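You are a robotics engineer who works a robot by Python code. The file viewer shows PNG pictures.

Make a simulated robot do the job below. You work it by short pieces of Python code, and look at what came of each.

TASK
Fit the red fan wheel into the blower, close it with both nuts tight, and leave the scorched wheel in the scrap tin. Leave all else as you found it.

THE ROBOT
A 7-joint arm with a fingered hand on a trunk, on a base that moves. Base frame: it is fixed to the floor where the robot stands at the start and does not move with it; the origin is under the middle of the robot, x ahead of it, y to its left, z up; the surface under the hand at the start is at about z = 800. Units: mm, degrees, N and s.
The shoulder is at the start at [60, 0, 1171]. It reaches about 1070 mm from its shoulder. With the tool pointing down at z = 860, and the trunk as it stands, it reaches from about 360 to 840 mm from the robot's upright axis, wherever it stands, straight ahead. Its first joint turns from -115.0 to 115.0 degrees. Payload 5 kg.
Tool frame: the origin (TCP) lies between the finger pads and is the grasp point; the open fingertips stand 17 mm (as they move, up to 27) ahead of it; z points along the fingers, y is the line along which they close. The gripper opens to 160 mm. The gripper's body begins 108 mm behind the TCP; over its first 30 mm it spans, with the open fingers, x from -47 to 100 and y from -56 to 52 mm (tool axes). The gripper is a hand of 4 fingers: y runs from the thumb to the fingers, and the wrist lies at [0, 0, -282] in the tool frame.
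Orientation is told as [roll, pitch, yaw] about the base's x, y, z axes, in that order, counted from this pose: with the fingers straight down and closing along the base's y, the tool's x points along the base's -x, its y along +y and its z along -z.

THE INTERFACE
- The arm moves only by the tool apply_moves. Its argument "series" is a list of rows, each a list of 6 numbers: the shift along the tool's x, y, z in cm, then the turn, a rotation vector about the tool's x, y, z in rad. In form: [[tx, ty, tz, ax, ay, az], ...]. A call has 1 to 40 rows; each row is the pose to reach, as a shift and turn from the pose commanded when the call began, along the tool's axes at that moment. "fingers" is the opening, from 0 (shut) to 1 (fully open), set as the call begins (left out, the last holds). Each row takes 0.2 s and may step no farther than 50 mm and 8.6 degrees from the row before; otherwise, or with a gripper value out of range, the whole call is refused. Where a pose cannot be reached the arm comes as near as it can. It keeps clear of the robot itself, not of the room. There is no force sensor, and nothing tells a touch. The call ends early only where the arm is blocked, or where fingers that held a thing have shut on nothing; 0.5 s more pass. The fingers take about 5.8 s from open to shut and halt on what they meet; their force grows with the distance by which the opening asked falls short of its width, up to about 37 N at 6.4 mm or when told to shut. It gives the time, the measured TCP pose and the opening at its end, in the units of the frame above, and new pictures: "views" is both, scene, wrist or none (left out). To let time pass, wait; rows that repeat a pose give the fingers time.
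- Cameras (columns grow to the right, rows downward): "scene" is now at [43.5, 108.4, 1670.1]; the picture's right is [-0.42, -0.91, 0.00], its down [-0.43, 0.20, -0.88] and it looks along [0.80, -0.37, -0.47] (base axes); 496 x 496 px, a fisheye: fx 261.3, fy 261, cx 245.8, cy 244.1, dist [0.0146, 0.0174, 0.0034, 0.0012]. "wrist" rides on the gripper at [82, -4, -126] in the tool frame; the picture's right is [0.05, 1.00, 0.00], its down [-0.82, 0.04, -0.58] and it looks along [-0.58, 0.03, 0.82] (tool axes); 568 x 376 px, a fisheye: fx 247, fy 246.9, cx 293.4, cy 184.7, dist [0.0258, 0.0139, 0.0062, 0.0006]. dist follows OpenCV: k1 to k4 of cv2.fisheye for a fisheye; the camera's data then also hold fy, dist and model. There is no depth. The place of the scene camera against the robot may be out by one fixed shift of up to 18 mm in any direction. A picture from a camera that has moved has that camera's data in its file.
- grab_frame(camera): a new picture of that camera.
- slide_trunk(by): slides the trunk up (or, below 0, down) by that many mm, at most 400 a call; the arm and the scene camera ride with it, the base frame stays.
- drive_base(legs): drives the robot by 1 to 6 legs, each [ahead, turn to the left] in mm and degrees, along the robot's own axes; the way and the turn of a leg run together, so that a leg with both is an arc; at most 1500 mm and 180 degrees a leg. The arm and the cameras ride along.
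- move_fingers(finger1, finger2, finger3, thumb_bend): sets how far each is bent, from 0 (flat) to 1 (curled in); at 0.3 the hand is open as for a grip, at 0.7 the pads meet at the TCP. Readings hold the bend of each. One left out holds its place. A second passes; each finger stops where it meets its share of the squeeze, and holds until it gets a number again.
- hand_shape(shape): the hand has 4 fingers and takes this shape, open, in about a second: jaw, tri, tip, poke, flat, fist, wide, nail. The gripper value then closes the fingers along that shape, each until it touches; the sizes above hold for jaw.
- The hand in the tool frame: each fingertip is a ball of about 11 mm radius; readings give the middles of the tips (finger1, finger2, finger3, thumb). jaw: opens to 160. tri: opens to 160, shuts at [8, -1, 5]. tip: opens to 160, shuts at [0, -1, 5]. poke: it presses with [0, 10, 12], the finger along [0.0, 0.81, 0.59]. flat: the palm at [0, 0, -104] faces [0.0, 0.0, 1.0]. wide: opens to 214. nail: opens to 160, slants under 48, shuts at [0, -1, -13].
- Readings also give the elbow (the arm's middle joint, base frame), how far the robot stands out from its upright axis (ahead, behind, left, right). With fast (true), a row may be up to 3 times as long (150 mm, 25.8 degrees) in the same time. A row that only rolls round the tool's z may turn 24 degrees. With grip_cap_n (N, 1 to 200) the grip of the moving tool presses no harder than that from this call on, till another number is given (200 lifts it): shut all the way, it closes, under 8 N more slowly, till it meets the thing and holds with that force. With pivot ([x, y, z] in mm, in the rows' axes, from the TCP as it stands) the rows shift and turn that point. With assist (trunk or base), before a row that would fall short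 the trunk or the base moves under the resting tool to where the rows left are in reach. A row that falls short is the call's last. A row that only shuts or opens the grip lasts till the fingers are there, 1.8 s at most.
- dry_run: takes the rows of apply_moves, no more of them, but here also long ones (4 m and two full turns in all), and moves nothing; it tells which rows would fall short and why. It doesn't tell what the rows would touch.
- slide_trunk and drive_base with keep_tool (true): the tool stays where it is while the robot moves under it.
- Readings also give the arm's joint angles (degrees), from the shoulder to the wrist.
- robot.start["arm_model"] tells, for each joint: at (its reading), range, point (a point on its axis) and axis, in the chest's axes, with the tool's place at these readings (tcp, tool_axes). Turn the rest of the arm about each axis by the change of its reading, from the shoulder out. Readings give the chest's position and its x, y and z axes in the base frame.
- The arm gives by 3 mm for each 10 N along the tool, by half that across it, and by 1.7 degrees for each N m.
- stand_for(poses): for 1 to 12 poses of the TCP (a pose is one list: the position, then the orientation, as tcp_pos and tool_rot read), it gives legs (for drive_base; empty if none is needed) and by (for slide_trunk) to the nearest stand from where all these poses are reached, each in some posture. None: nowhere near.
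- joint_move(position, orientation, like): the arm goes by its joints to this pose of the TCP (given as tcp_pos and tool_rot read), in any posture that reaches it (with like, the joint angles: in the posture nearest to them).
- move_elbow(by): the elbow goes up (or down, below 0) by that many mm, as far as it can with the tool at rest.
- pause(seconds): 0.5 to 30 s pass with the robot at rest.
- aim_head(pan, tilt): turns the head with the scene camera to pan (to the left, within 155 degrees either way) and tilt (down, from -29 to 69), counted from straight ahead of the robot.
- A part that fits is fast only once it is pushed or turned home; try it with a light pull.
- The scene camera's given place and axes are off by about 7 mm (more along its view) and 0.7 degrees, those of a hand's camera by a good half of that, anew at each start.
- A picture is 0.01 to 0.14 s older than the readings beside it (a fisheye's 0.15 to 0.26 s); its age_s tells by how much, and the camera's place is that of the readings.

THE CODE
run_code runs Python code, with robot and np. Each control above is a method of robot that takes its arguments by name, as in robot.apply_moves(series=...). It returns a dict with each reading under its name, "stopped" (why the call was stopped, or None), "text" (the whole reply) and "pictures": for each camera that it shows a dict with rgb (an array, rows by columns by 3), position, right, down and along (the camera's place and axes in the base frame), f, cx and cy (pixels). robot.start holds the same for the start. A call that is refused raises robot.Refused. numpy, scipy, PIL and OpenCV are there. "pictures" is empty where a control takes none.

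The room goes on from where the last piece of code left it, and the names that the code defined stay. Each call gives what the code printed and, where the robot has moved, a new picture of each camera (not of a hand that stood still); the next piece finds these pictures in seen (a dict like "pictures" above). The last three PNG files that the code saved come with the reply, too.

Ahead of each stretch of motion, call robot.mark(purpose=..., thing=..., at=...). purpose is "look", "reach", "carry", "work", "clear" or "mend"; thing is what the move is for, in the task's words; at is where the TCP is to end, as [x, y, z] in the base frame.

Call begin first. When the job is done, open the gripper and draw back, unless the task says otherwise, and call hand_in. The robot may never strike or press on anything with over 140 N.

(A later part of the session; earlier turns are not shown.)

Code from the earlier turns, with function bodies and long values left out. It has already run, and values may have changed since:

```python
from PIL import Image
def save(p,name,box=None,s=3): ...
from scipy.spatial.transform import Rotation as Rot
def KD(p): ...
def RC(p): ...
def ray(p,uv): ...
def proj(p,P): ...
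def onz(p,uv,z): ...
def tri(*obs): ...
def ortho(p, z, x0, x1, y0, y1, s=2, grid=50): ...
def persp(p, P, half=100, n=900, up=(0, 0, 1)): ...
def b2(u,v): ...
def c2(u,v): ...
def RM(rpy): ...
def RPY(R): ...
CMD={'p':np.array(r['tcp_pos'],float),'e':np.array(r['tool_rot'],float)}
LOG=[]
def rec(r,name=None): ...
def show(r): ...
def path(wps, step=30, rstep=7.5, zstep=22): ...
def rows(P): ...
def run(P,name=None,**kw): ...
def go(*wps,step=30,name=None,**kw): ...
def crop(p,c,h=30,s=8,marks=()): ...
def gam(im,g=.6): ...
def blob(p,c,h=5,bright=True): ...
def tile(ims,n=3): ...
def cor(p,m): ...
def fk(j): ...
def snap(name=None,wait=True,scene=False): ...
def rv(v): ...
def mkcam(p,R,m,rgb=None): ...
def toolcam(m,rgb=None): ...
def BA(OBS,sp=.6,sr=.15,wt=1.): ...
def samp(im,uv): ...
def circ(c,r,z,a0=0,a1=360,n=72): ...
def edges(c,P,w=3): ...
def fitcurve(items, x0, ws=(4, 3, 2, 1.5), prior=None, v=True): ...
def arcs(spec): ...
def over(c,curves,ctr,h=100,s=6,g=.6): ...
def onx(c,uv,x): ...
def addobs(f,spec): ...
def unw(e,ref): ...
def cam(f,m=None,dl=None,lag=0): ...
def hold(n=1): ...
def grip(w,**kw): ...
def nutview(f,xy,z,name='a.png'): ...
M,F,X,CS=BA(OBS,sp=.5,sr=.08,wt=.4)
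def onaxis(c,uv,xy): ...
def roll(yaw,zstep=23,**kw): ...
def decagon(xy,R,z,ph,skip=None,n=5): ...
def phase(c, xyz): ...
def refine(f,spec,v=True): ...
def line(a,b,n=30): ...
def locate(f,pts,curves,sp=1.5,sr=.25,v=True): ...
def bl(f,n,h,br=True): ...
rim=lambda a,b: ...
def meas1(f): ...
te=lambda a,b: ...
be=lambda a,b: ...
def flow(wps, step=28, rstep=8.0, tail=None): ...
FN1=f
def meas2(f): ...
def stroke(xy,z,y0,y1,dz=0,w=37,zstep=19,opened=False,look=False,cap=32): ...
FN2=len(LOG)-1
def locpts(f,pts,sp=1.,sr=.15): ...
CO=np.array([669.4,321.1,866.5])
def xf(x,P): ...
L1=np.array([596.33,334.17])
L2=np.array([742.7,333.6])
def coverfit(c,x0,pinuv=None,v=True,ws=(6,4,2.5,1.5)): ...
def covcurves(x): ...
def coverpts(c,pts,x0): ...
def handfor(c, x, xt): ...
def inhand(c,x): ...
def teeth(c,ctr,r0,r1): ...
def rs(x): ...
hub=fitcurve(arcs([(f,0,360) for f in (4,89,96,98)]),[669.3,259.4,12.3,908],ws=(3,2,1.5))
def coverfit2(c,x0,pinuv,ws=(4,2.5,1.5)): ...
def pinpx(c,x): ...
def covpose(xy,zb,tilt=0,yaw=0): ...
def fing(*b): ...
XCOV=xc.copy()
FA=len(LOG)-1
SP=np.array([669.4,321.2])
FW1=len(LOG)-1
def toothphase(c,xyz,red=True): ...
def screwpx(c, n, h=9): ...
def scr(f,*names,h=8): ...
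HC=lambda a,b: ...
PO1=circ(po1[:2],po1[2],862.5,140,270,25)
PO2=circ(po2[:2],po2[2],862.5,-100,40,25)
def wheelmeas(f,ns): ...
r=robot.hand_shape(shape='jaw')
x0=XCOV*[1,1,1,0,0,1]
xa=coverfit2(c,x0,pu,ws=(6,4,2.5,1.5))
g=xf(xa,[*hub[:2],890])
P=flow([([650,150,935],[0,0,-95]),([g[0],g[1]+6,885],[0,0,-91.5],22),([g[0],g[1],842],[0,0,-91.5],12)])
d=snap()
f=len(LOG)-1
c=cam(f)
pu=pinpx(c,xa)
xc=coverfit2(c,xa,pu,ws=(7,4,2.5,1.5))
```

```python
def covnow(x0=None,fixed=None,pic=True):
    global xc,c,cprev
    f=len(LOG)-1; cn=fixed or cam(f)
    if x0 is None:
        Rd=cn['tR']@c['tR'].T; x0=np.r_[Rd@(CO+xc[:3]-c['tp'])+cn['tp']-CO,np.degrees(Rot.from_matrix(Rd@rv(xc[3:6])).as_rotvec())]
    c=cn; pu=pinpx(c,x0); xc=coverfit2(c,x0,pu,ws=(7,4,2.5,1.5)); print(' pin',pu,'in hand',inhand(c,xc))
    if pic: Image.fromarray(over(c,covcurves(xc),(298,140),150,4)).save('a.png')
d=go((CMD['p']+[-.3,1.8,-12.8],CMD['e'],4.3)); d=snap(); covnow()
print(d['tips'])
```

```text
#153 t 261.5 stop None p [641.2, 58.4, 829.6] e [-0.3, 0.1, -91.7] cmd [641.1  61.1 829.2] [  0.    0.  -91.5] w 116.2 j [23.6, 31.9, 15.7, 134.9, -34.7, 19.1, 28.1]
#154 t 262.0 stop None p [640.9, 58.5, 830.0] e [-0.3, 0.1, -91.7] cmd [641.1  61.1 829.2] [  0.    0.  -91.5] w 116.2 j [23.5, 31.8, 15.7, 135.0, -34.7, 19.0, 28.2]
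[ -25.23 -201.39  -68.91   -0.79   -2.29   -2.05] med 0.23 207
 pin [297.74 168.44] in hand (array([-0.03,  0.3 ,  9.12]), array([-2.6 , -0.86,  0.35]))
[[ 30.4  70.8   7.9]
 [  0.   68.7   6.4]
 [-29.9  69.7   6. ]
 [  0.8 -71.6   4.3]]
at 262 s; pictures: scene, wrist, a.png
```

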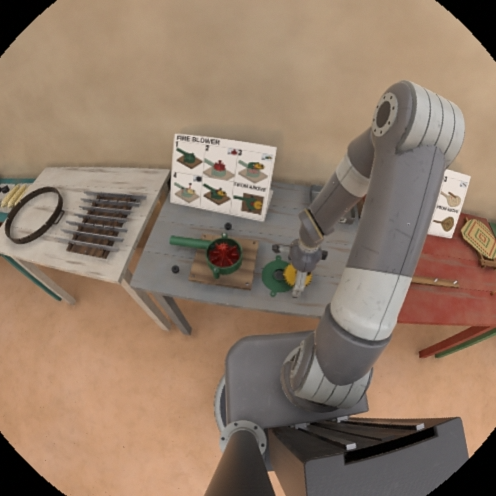

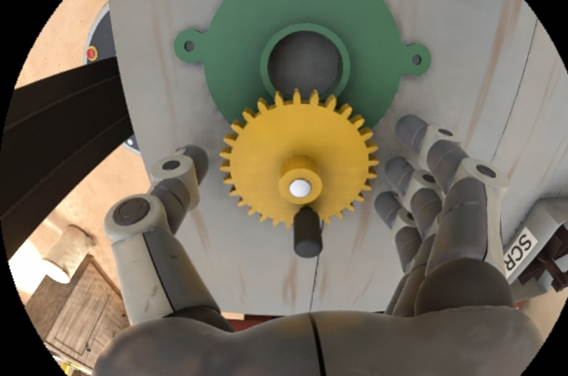

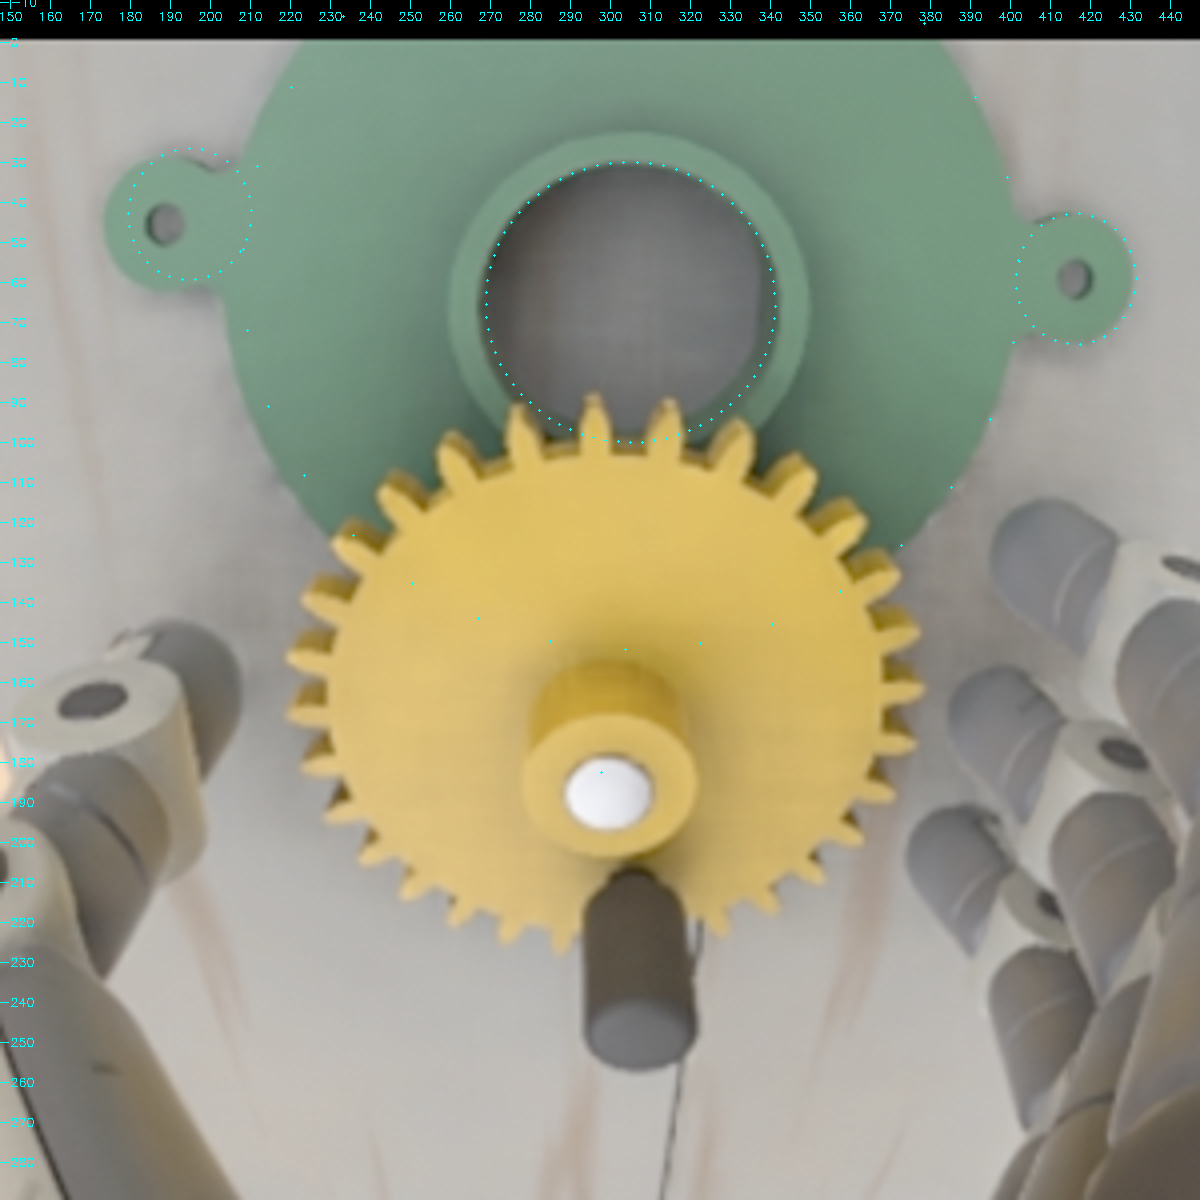

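```python
xtab=np.array([-26.41,-201.05,-63.53,0,0,-1.73]); covnow(xtab)
ih=inhand(c,xc)[0]
if 3.3<ih[2]<6.5:
    d=grip(0,grip_cap_n=28); d=snap(); covnow(); print(d['tips'])
```

```text
[ -26.31 -201.85  -64.51   -0.07   -0.1    -1.67] med 0.2 277
 pin [299.58 188.05] in hand (array([-0.79,  0.51,  5.43]), array([-0.4 , -0.17, -0.03]))
#155 t 264.5 stop None p [640.9, 58.6, 829.7] e [-0.2, 0.0, -91.7] cmd [641.1  61.1 829.2] [  0.    0.  -91.5] w 87.3 j [23.4, 31.8, 15.6, 135.0, -34.8, 18.8, 28.4]
  tips [[-0.2, 59.3, 5.8], [-0.1, -59.6, 3.7]]
#156 t 265.0 stop None p [641.0, 58.6, 829.7] e [-0.2, 0.0, -91.7] cmd [641.1  61.1 829.2] [  0.    0.  -91.5] w 87.1 j [23.4, 31.8, 15.5, 135.0, -34.8, 18.8, 28.4]
[ -26.94 -203.51  -64.6    -0.48   -0.06   -1.43] med 0.17 268
 pin [298.75 190.84] in hand (array([-2.4 ,  0.09,  4.78]), array([-0.27, -0.48, -0.27]))
[[ 30.4  47.    5.5]
 [  0.3  57.5   5.9]
 [-30.1  50.8   6.2]
 [ -0.1 -59.6   3.7]]
at 265 s; pictures: scene, wrist, a.png
```

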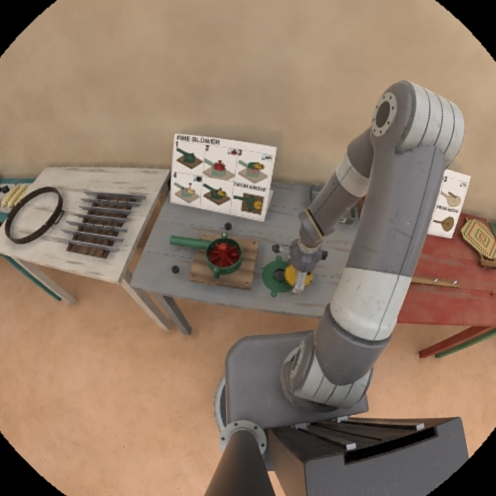

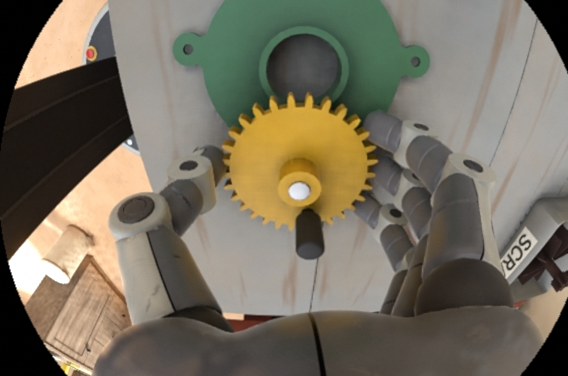

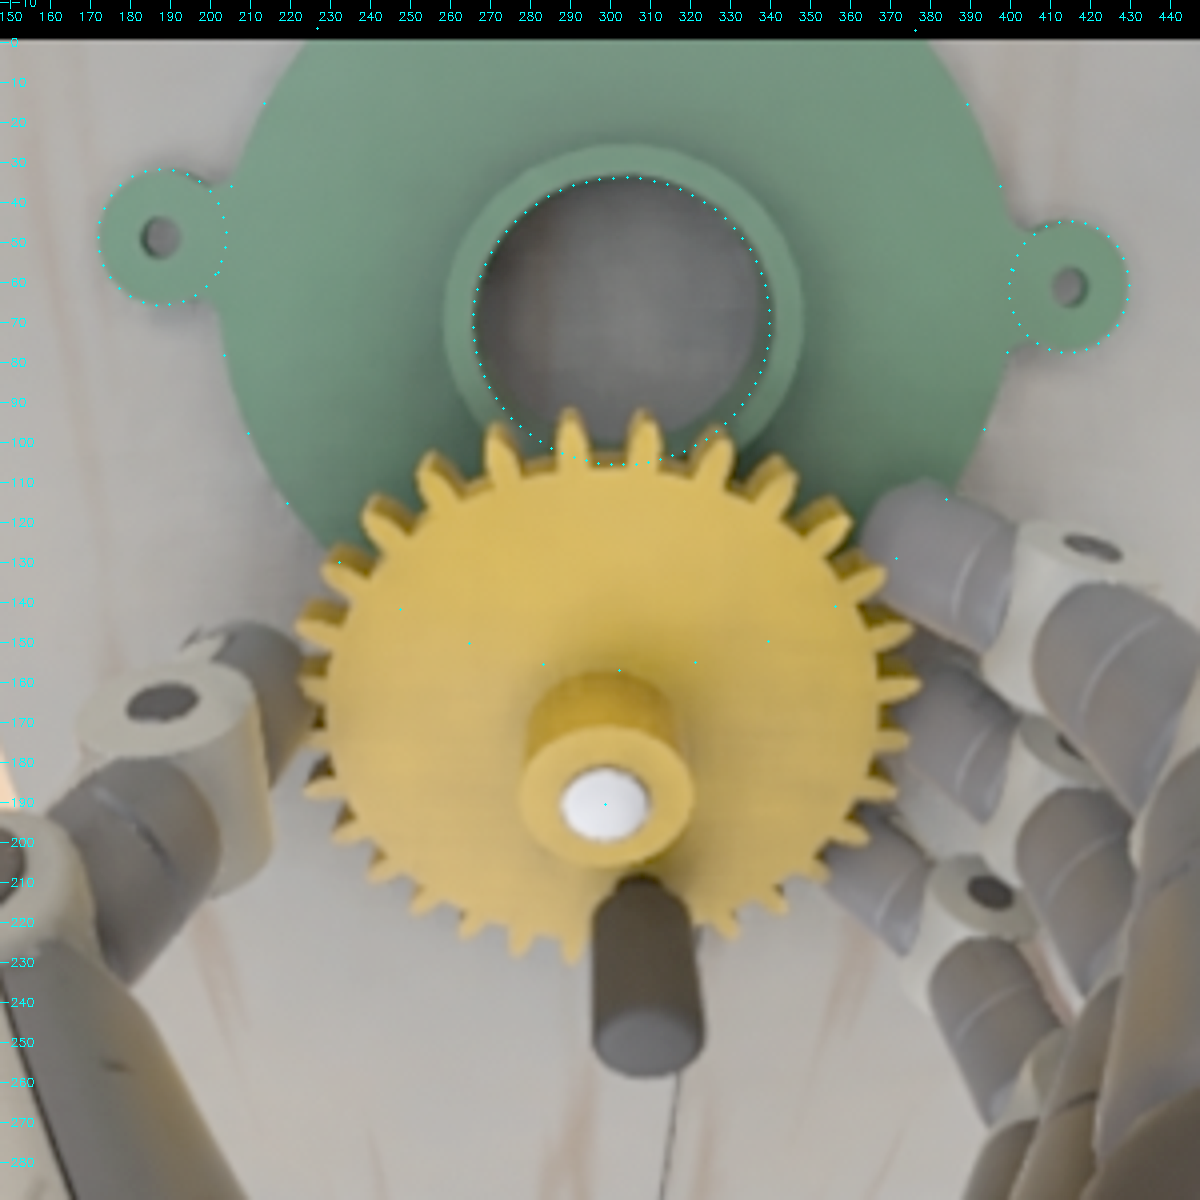

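```python
robot.mark(purpose="carry",thing="blower cover",at=[669,262,894])
d=go((CMD['p']+[0,0,6],CMD['e'],3),(CMD['p']+[0,0,22],CMD['e'],5.5)); d=snap(); covnow(); print(d['tips'])
```

```text
#157 t 266.4 stop None p [641.9, 60.5, 850.3] e [-0.2, 0.0, -91.7] cmd [641.1  61.1 851.2] [  0.    0.  -91.5] w 87.1 j [26.6, 28.9, 19.4, 135.2, -34.5, 22.8, 26.2]
#158 t 266.9 stop None p [642.1, 60.3, 850.4] e [-0.2, 0.0, -91.8] cmd [641.1  61.1 851.2] [  0.    0.  -91.5] w 87.1 j [26.6, 28.9, 19.4, 135.2, -34.5, 22.8, 26.2]
[ -25.87 -202.59  -45.89   -2.01    0.22   -1.53] med 0.27 280
 pin [298.81 189.9 ] in hand (array([-2.54,  0.09,  5.14]), array([-0.01, -2.02, -0.27]))
[[ 30.4  47.    5.5]
 [  0.3  57.5   5.9]
 [-30.1  50.8   6.2]
 [ -0.1 -59.6   3.7]]
at 267 s; pictures: scene, wrist, a.png
```

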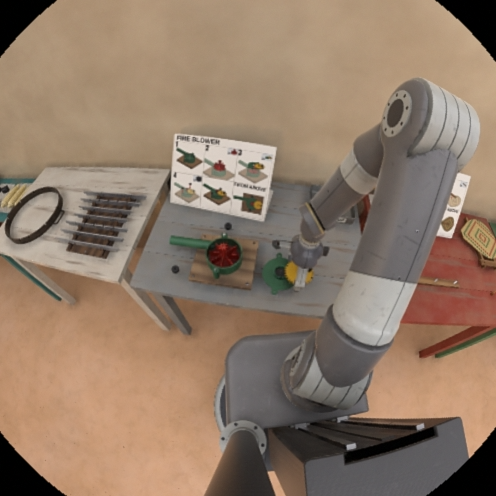

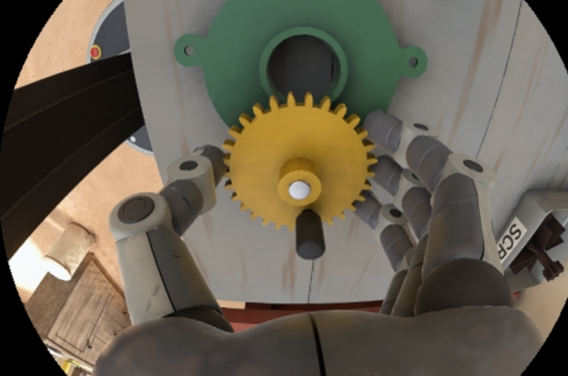

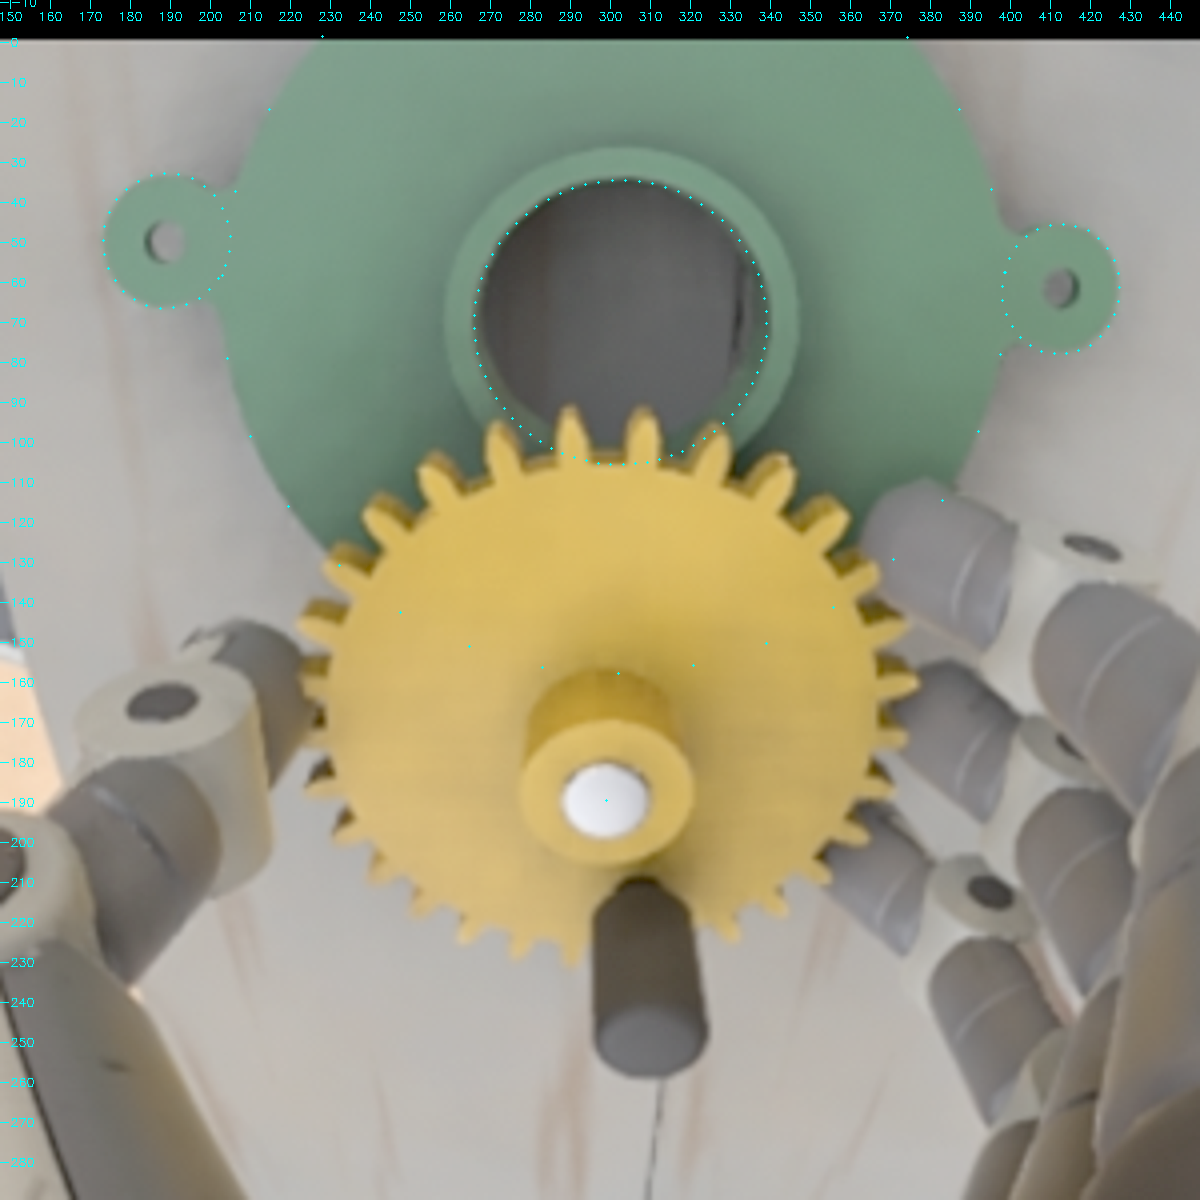

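```python
W=[handfor(c,xc,x) for x in (covpose((646,128),885,-1,-1),covpose((656,205),922,0,0),covpose((668,312),920,0,0),covpose(CO[:2],905,0,0))]
P=flow([(*W[0],16),(*W[1],18),(*W[2],18),(*W[3],6)])
print(len(P),W[-1],robot.dry_run(series=rows(P))['text']); d=run(P); d=snap(); covnow(); print(d['tips'])
FIX=np.array([X[k] for k in ('sL','sLF','sR','sRF','st1','st2','sp')])
Image.fromarray(over(c,covcurves(xc)+[FIX,PO1,PO2],(298,100),130,5)[150:]).save('a.png')
```

```text
18 (array([669.42, 261.86, 936.72]), array([ -0.01,   2.02, -90.27])) every row is in reach
fingertips at the last pose, as now bent (base frame): [[717.0, 291.0, 932.0], [727.0, 261.0, 931.0], [720.0, 231.0, 930.0], [610.0, 261.0, 933.0]]
#159 t 271.0 stop None p [669.4, 260.9, 937.1] e [0.2, 1.9, -90.7] cmd [669.4 261.9 936.7] [ -0.    2.  -90.3] w 87.1 j [12.0, 26.0, 32.5, 121.3, -31.3, 43.0, 35.5]
#160 t 271.5 stop None p [669.4, 260.7, 937.1] e [0.2, 1.9, -90.7] cmd [669.4 261.9 936.7] [ -0.    2.  -90.3] w 87.1 j [12.1, 25.9, 32.5, 121.4, -31.3, 43.0, 35.5]
[ 0.88 -1.47 42.17 -0.2  -0.2  -0.75] med 0.2 280
 pin [298.92 189.69] in hand (array([-2.78,  0.11,  5.63]), array([-0.  , -2.1 ,  0.04]))
[[ 30.4  47.    5.5]
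 [  0.3  57.5   5.9]
 [-30.1  50.8   6.2]
 [ -0.1 -59.6   3.7]]
at 271 s; pictures: scene, wrist, a.png
```

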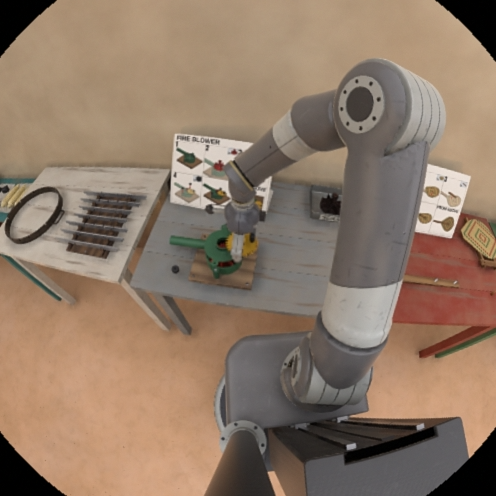

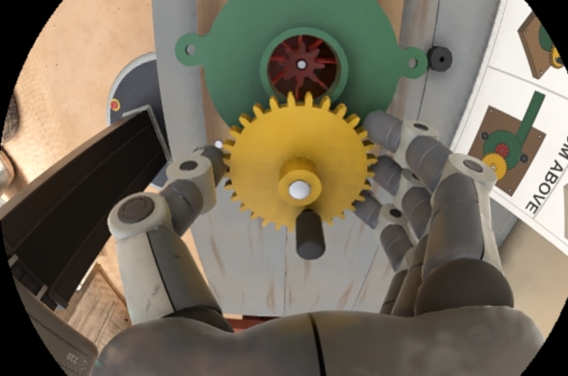

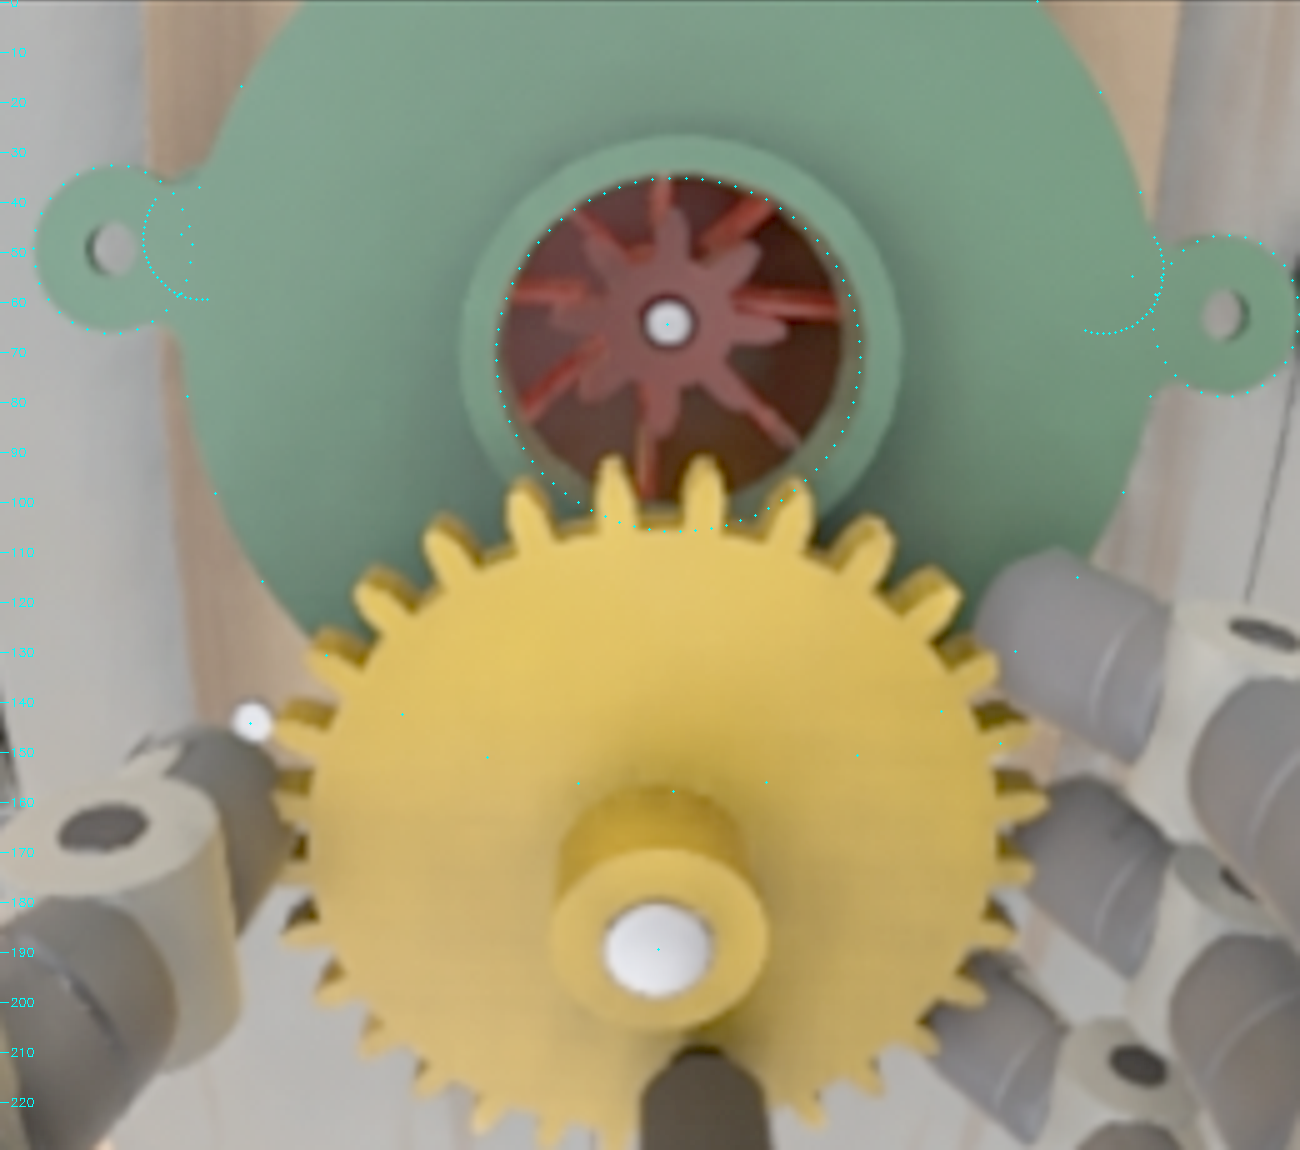

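```python
c98=CS[98]
ST1=onz(c98,(182.3,43.5),876.4); ST2=onz(c98,(424.5,57.3),876.4); print('studs',ST1,ST2)
REFP={'spt':onz(c98,blob(c98,(308.3,68.7),9),896.3),'nut2':onz(c98,blob(c98,(470,62),4,False),817.5)}
print(REFP)
def lfit(c,x0,ya,yb,z):
    x=fitcurve([(c,lambda x:line([x[0],ya,z],[x[1],yb,z],15))],[x0,x0],v=False); return line([x[0],ya,z],[x[1],yb,z],15)
REFL=[lfit(c98,569,352,365,819),lfit(c98,568.5,245,312,819),lfit(c98,769,350,368,819),lfit(c98,769,275,312,819),lfit(c98,510,250,360,800)]
print([(l[0,0].round(1),l[-1,0].round(1)) for l in REFL])
def locref(f):
    c0=cam(f); pts=[(REFP['spt'],blob(c0,proj(c0,REFP['spt']),9))]*2+[(REFP['nut2'],blob(c0,proj(c0,REFP['nut2']),4,False))]
    return locate(f,pts,REFL,sp=1.2,sr=.15)
cc=locref(98); xref=coverfit2(cc,np.zeros(6),np.array((301,185.5)))
def lugs(c,x):
    o=[]
    for L,a,b in ((L1,100,270),(L2,-90,80)):
        q=xf(x,[*L,866.5]); o.append(np.r_[fitcurve([(c,lambda y:circ(y,11.02,q[2],a,b,25))],q[:2],ws=(2,1.5),v=False),q[2]])
    return np.array(o)
print(lugs(cc,xref*0))
covnow(fixed=locref(160),pic=False); print(lugs(c,xc))
xt=np.array([0,0.3,18.5,0.3,0,0]); p,e=handfor(c,xc,xt); dp=p-c['tp']; de=e-unw(RPY(c['tR']),CMD['e']); print(dp,de)
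d=run(flow([(CMD['p']+dp*[1,1,.3],CMD['e']+de,4),(CMD['p']+dp,CMD['e']+de,5)])); d=snap(); f=len(LOG)-1
covnow(fixed=locref(f),pic=False); print(lugs(c,xc))
Image.fromarray(over(c,covcurves(xc)+REFL+[np.array([ST1,ST2]+list(REFP.values()))],(300,100),180,4)[320:1100]).save('a.png')
```

```text
studs [596.57 334.31 876.4 ] [742.13 333.97 876.4 ]
{'spt': array([669.8 , 320.82, 896.3 ]), 'nut2': array([824.46, 337.99, 817.5 ])}
[(np.float64(571.1), np.float64(570.0)), (np.float64(569.7), np.float64(570.1)), (np.float64(769.5), np.float64(769.5)), (np.float64(768.9), np.float64(769.2)), (np.float64(508.9), np.float64(510.9))]
locate 98 [ 0.74 -1.21 -0.71  0.06  0.1  -0.06] 6.5 91
[-0.15  0.36  0.64  0.31  0.01  0.09] med 0.22 297
[[595.89 334.32 866.5 ]
 [742.69 334.21 866.5 ]]
locate 160 [ 0.31 -0.25  1.28  0.08  0.19  0.17] 8.4 80
[ 0.92 -1.68 43.53 -0.05  0.01 -0.58] med 0.21 283
 pin [298.92 189.69] in hand (array([-2.81,  0.11,  5.7 ]), array([ 0.01, -2.03,  0.05]))
[[597.46 333.28 910.03]
 [743.71 331.36 910.01]]
[ -0.33   1.81 -25.39] [0.01 0.35 0.58]
#161 t 273.0 stop None p [669.9, 261.8, 911.8] e [0.0, 2.2, -89.6] cmd [669.1 263.7 911.3] [ -0.    2.4 -89.7] w 87.2 j [10.2, 29.2, 30.5, 121.4, -32.7, 39.4, 37.6]
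#162 t 273.5 stop None p [670.1, 261.6, 911.9] e [0.0, 2.2, -89.6] cmd [669.1 263.7 911.3] [ -0.    2.4 -89.7] w 87.2 j [10.2, 29.2, 30.5, 121.4, -32.8, 39.4, 37.6]
locate 162 [ 0.34  0.71 -0.07  0.04  0.14 -0.09] 7.5 92
[ 0.77  0.32 17.19  0.04  0.27  0.18] med 0.2 283
 pin [298.86 189.67] in hand (array([-2.73,  0.13,  5.59]), array([ 0.13, -2.2 ,  0.14]))
[[597.1  334.22 884.04]
 [743.18 334.35 883.35]]
at 273 s; pictures: scene, wrist, a.png
```

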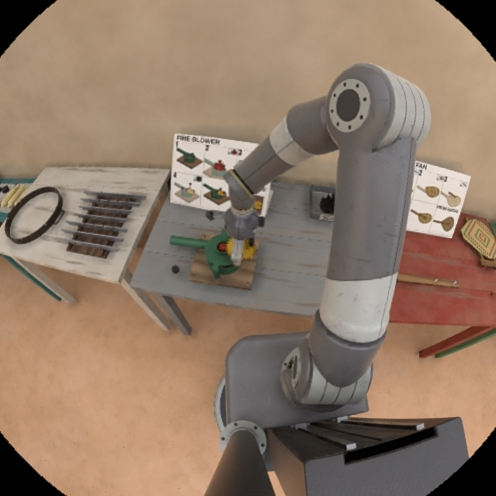

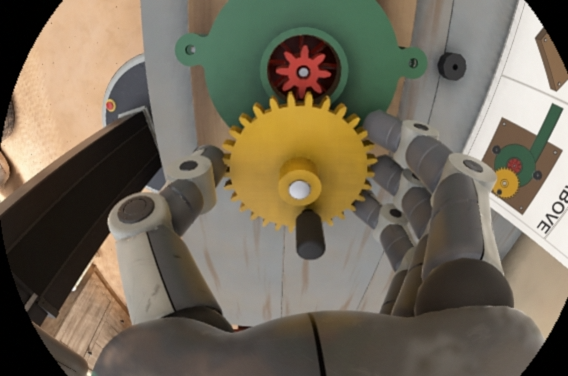

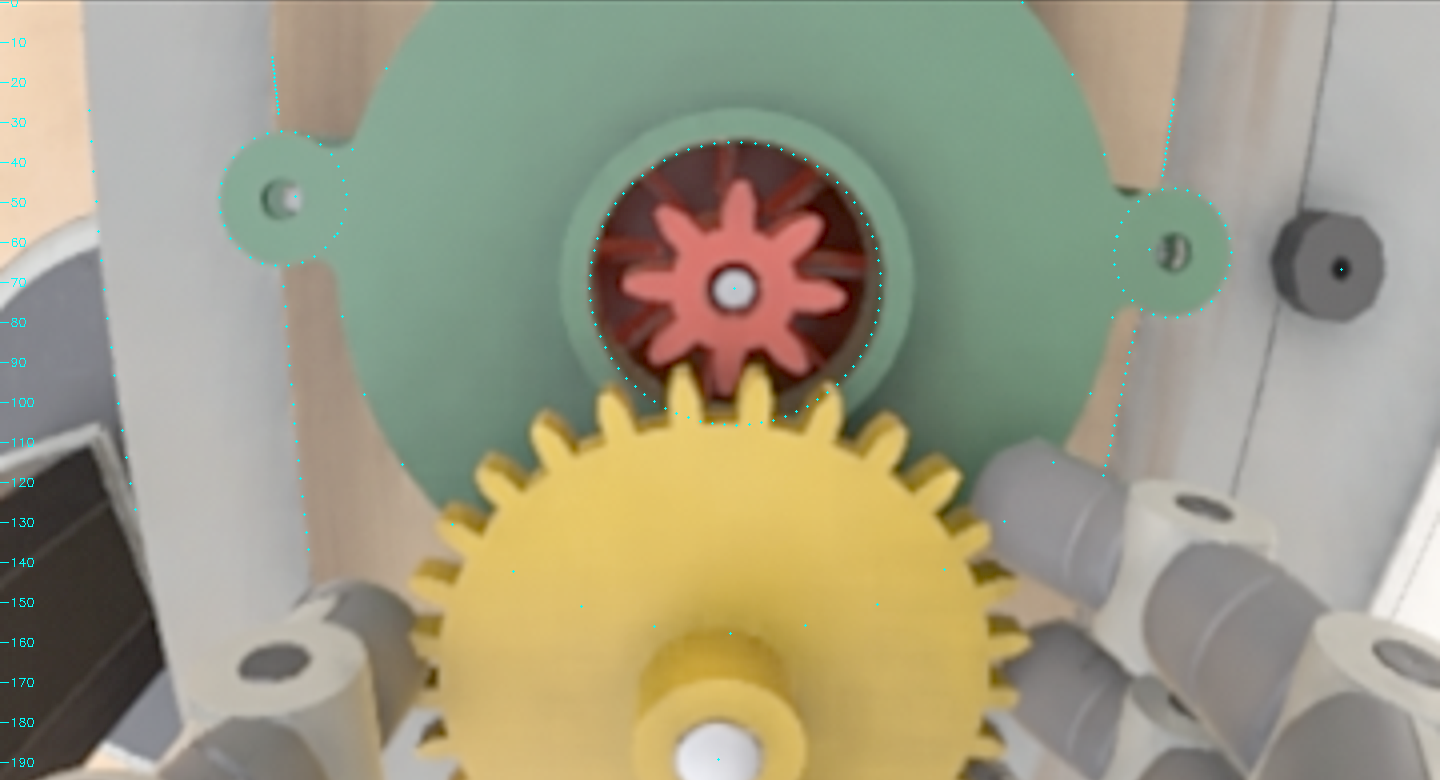

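```python
robot.mark(purpose="work",thing="blower cover",at=[669,262,893])
d=go((CMD['p']+[-.8,-.1,-2],CMD['e'],2.2),(CMD['p']+[-.8,-.1,-7.5],CMD['e'],2)); d=snap(); f=len(LOG)-1
covnow(fixed=locref(f),pic=False); print(lugs(c,xc))
Image.fromarray(gam(tile([crop(c,(190,50),22,10),crop(c,(302,85),22,10),crop(c,(413,62),22,10)]))).save('a.png')
```

```text
#163 t 274.6 stop None p [669.5, 263.6, 904.3] e [-0.1, 2.3, -89.8] cmd [668.3 263.6 903.8] [ -0.    2.4 -89.7] w 87.2 j [9.7, 29.9, 29.9, 121.6, -33.0, 38.4, 38.5]
#164 t 275.1 stop None p [669.4, 263.6, 904.3] e [-0.1, 2.3, -89.8] cmd [668.3 263.6 903.8] [ -0.    2.4 -89.7] w 87.2 j [9.6, 29.9, 29.9, 121.6, -33.1, 38.4, 38.5]
locate 164 [-0.08 -1.35  0.86  0.03  0.1   0.  ] 8.9 92
[ 0.17  0.36 10.75  0.18  0.4  -0.36] med 0.21 287
 pin [298.87 189.73] in hand (array([-2.69,  0.14,  5.5 ]), array([ 0.19, -2.15,  0.57]))
[[596.68 334.83 877.81]
 [742.69 333.7  876.78]]
at 275 s; pictures: scene, wrist, a.png
```

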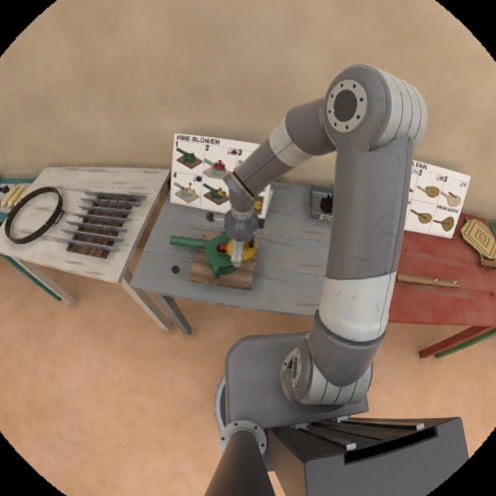

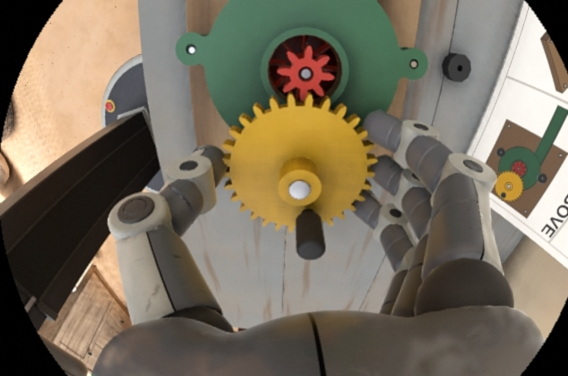

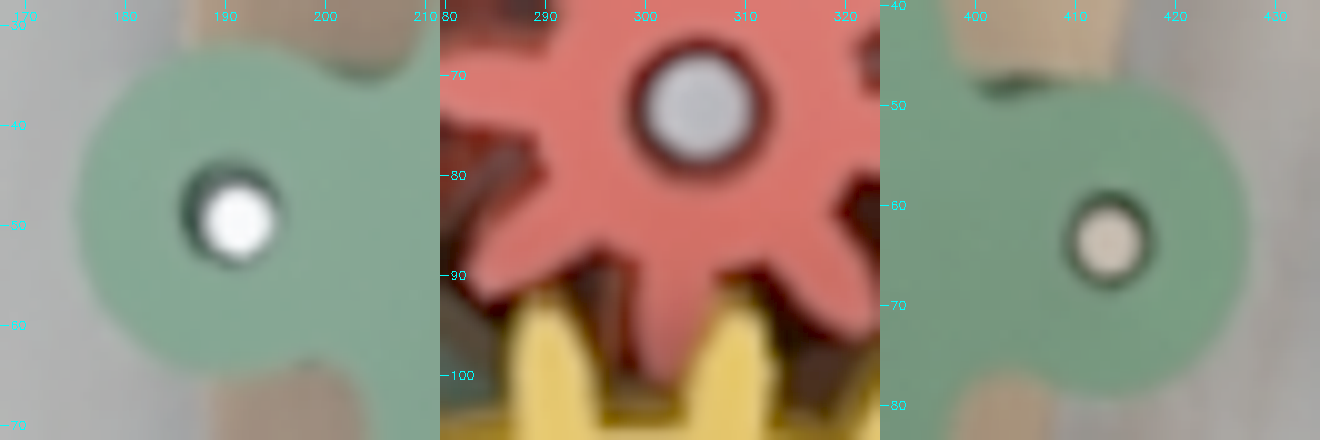

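```python
d=go((CMD['p']+[0,-.2,-12.5],CMD['e'],2.5)); d=snap(); f=len(LOG)-1
covnow(fixed=locref(f),pic=False); print(lugs(c,xc))
Image.fromarray(gam(tile([crop(c,(190,50),22,10),crop(c,(302,85),22,10),crop(c,(413,62),22,10),crop(c98,(188,43),22,10),crop(c98,(305,80),22,10),crop(c98,(418,55),22,10)]))).save('a.png')
```

```text
#165 t 276.5 stop None p [668.6, 261.1, 894.8] e [0.0, 2.0, -89.5] cmd [668.3 263.4 891.3] [ -0.    2.4 -89.7] w 87.1 j [9.7, 31.4, 29.8, 121.8, -34.9, 36.8, 40.7]
#166 t 277.0 stop None p [668.6, 261.1, 894.8] e [0.0, 2.1, -89.5] cmd [668.3 263.4 891.3] [ -0.    2.4 -89.7] w 87.1 j [9.8, 31.4, 29.9, 121.8, -34.8, 36.8, 40.6]
locate 166 [ 0.59  0.18 -0.17  0.05  0.06 -0.18] 8.5 91
[-0.21 -0.81  0.72 -0.12 -0.   -0.11] med 0.27 285
 pin [298.57 190.41] in hand (array([-2.72, -0.03,  4.67]), array([-0.07, -2.28,  0.43]))
[[596.21 333.4  867.19]
 [742.19 333.   867.2 ]]
at 277 s; pictures: scene, wrist, a.png
```

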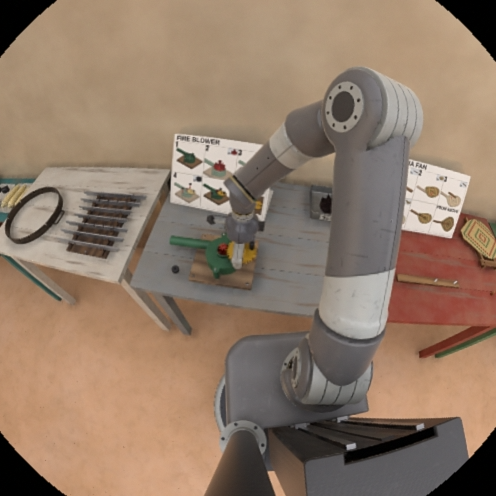

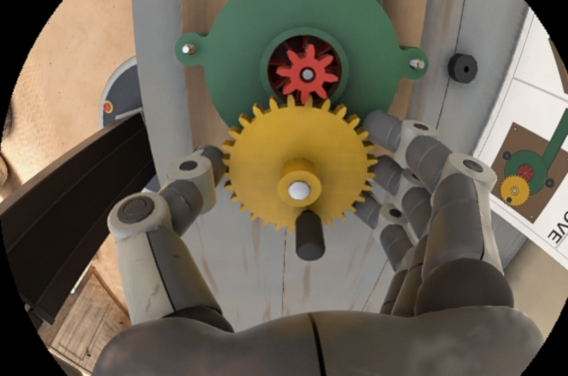

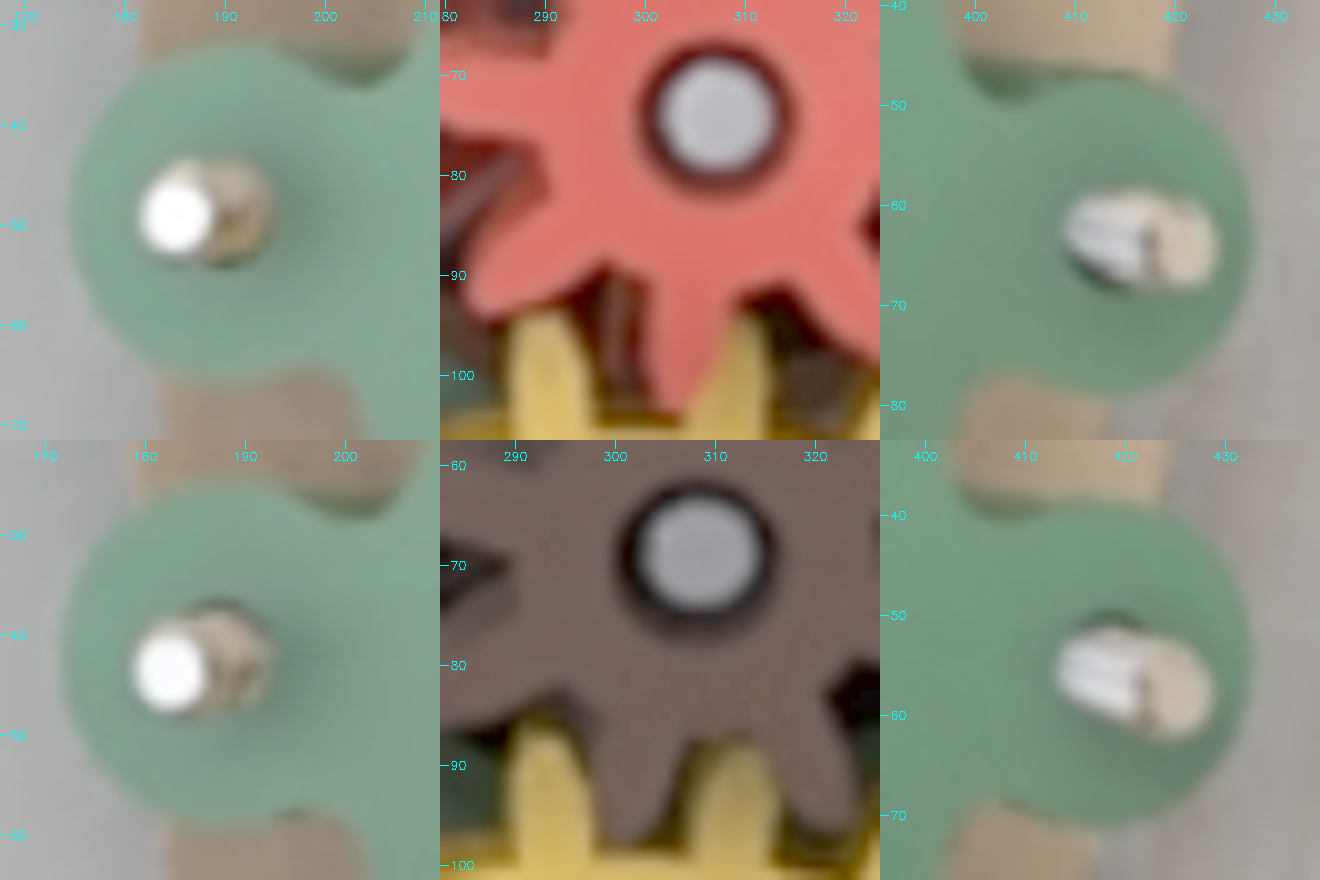

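```python
robot.mark(purpose="clear",thing="blower cover",at=[690,275,955])
d=grip(122); d=snap(); f=len(LOG)-1; covnow(x0=xc,fixed=locref(f),pic=False)
c86=cam(FN2); Q2=onz(c86,(299.02,168.52),814.6); ph2=phase(c86,Q2); c48=cam(FN1); Q1=onz(c48,(297.46,168.32),815.8); ph1=phase(c48,Q1); print(Q2,ph2,Q1,ph1)
y2=(ph2-90+28)%36-28; print('yaw',y2)
d=run(flow([([668.5,263,915],[0,1,-89],11),([680,270,958],[0,0,-82])]))
robot.mark(purpose="reach",thing="far nut",at=[824,339,816])
r=robot.hand_shape(shape='tip')
P=flow([([750,310,958],[0,0,-45],16),([818,338,915],[0,0,y2],14),([824,339.5,840],[0,0,y2],10)],rstep=7)
print(len(P),robot.dry_run(series=rows(P))['text']); d=run(P,fingers=41/160); d=snap(); f=len(LOG)-1; print(d['tips'])
c=cam(f); uv=blob(c,proj(c,Q2),8,False); print(tri((c,uv),(c86,(299.02,168.52)),(CS[98],blob(c98,(470,62),4,False))),onz(c,uv,814.6),phase(c,onz(c,uv,814.6)))
nutview(f,Q2[:2],814.6)
```

```text
#167 t 278.5 stop None p [669.1, 261.7, 891.6] e [-0.1, 2.5, -89.6] cmd [668.3 263.4 891.3] [ -0.    2.4 -89.7] w 120.5 j [9.7, 31.7, 29.8, 121.8, -34.9, 36.5, 40.7]
  tips [[-1.4, 72.2, 5.5], [-0.1, -74.7, 4.3]]
#168 t 279.0 stop None p [669.1, 261.7, 891.6] e [-0.1, 2.5, -89.6] cmd [668.3 263.4 891.3] [ -0.    2.4 -89.7] w 120.5 j [9.7, 31.7, 29.8, 121.8, -34.9, 36.5, 40.7]
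locate 168 [ 0.   -0.34  0.52  0.05  0.06 -0.15] 11.6 90
[-0.28 -0.62  0.61  0.42 -0.03 -0.1 ] med 0.29 296
 pin [298.5 192.7] in hand (array([-2.77, -0.01,  2.85]), array([-0.2 , -2.13,  0.35]))
[823.79 339.68 814.6 ] 24.659171496772355 [602.09 488.39 815.8 ] 6.924752044128583
yaw 6.659171496772359
#169 t 280.3 stop None p [678.8, 268.9, 957.7] e [0.0, -0.1, -82.1] cmd [680. 270. 958.] [  0.   0. -82.] w 120.5 j [11.5, 25.8, 34.1, 117.9, -34.4, 49.2, 27.7]
23 every row is in reach
fingertips at the last pose, as now bent (base frame): [[781.0, 453.0, 850.0], [814.0, 429.0, 834.0], [840.0, 460.0, 850.0], [835.0, 248.0, 836.0]]
#170 t 286.2 stop None p [825.4, 338.4, 840.0] e [-0.2, 0.2, 6.5] cmd [824.  339.5 840. ] [0.  0.  6.7] w 41.9 j [8.5, 59.3, 38.6, 84.5, -59.6, 60.9, -56.7]
#171 t 286.7 stop None p [824.2, 338.0, 841.3] e [-0.2, 0.2, 6.5] cmd [824.  339.5 840. ] [0.  0.  6.7] w 41.9 j [8.6, 59.2, 38.7, 84.6, -59.6, 60.9, -56.7]
[[ 29.9 124.8 -14.9]
 [ -0.6  30.1   6. ]
 [-30.2 125.3 -14.7]
 [ -0.6 -32.7   3.8]]
(array([819.2, 338.4, 823.6]), [[0.7, -0.7], [-1.3, 1.4], [-0.3, -0.5]]) [824.37 339.11 814.6 ] 23.665972373597693
hole px [299.51 151.71] -> on axis [823.94 339.02 815.44] in tool [ 0.05  1.13 25.86]
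at 287 s; pictures: scene, wrist, a.png
```

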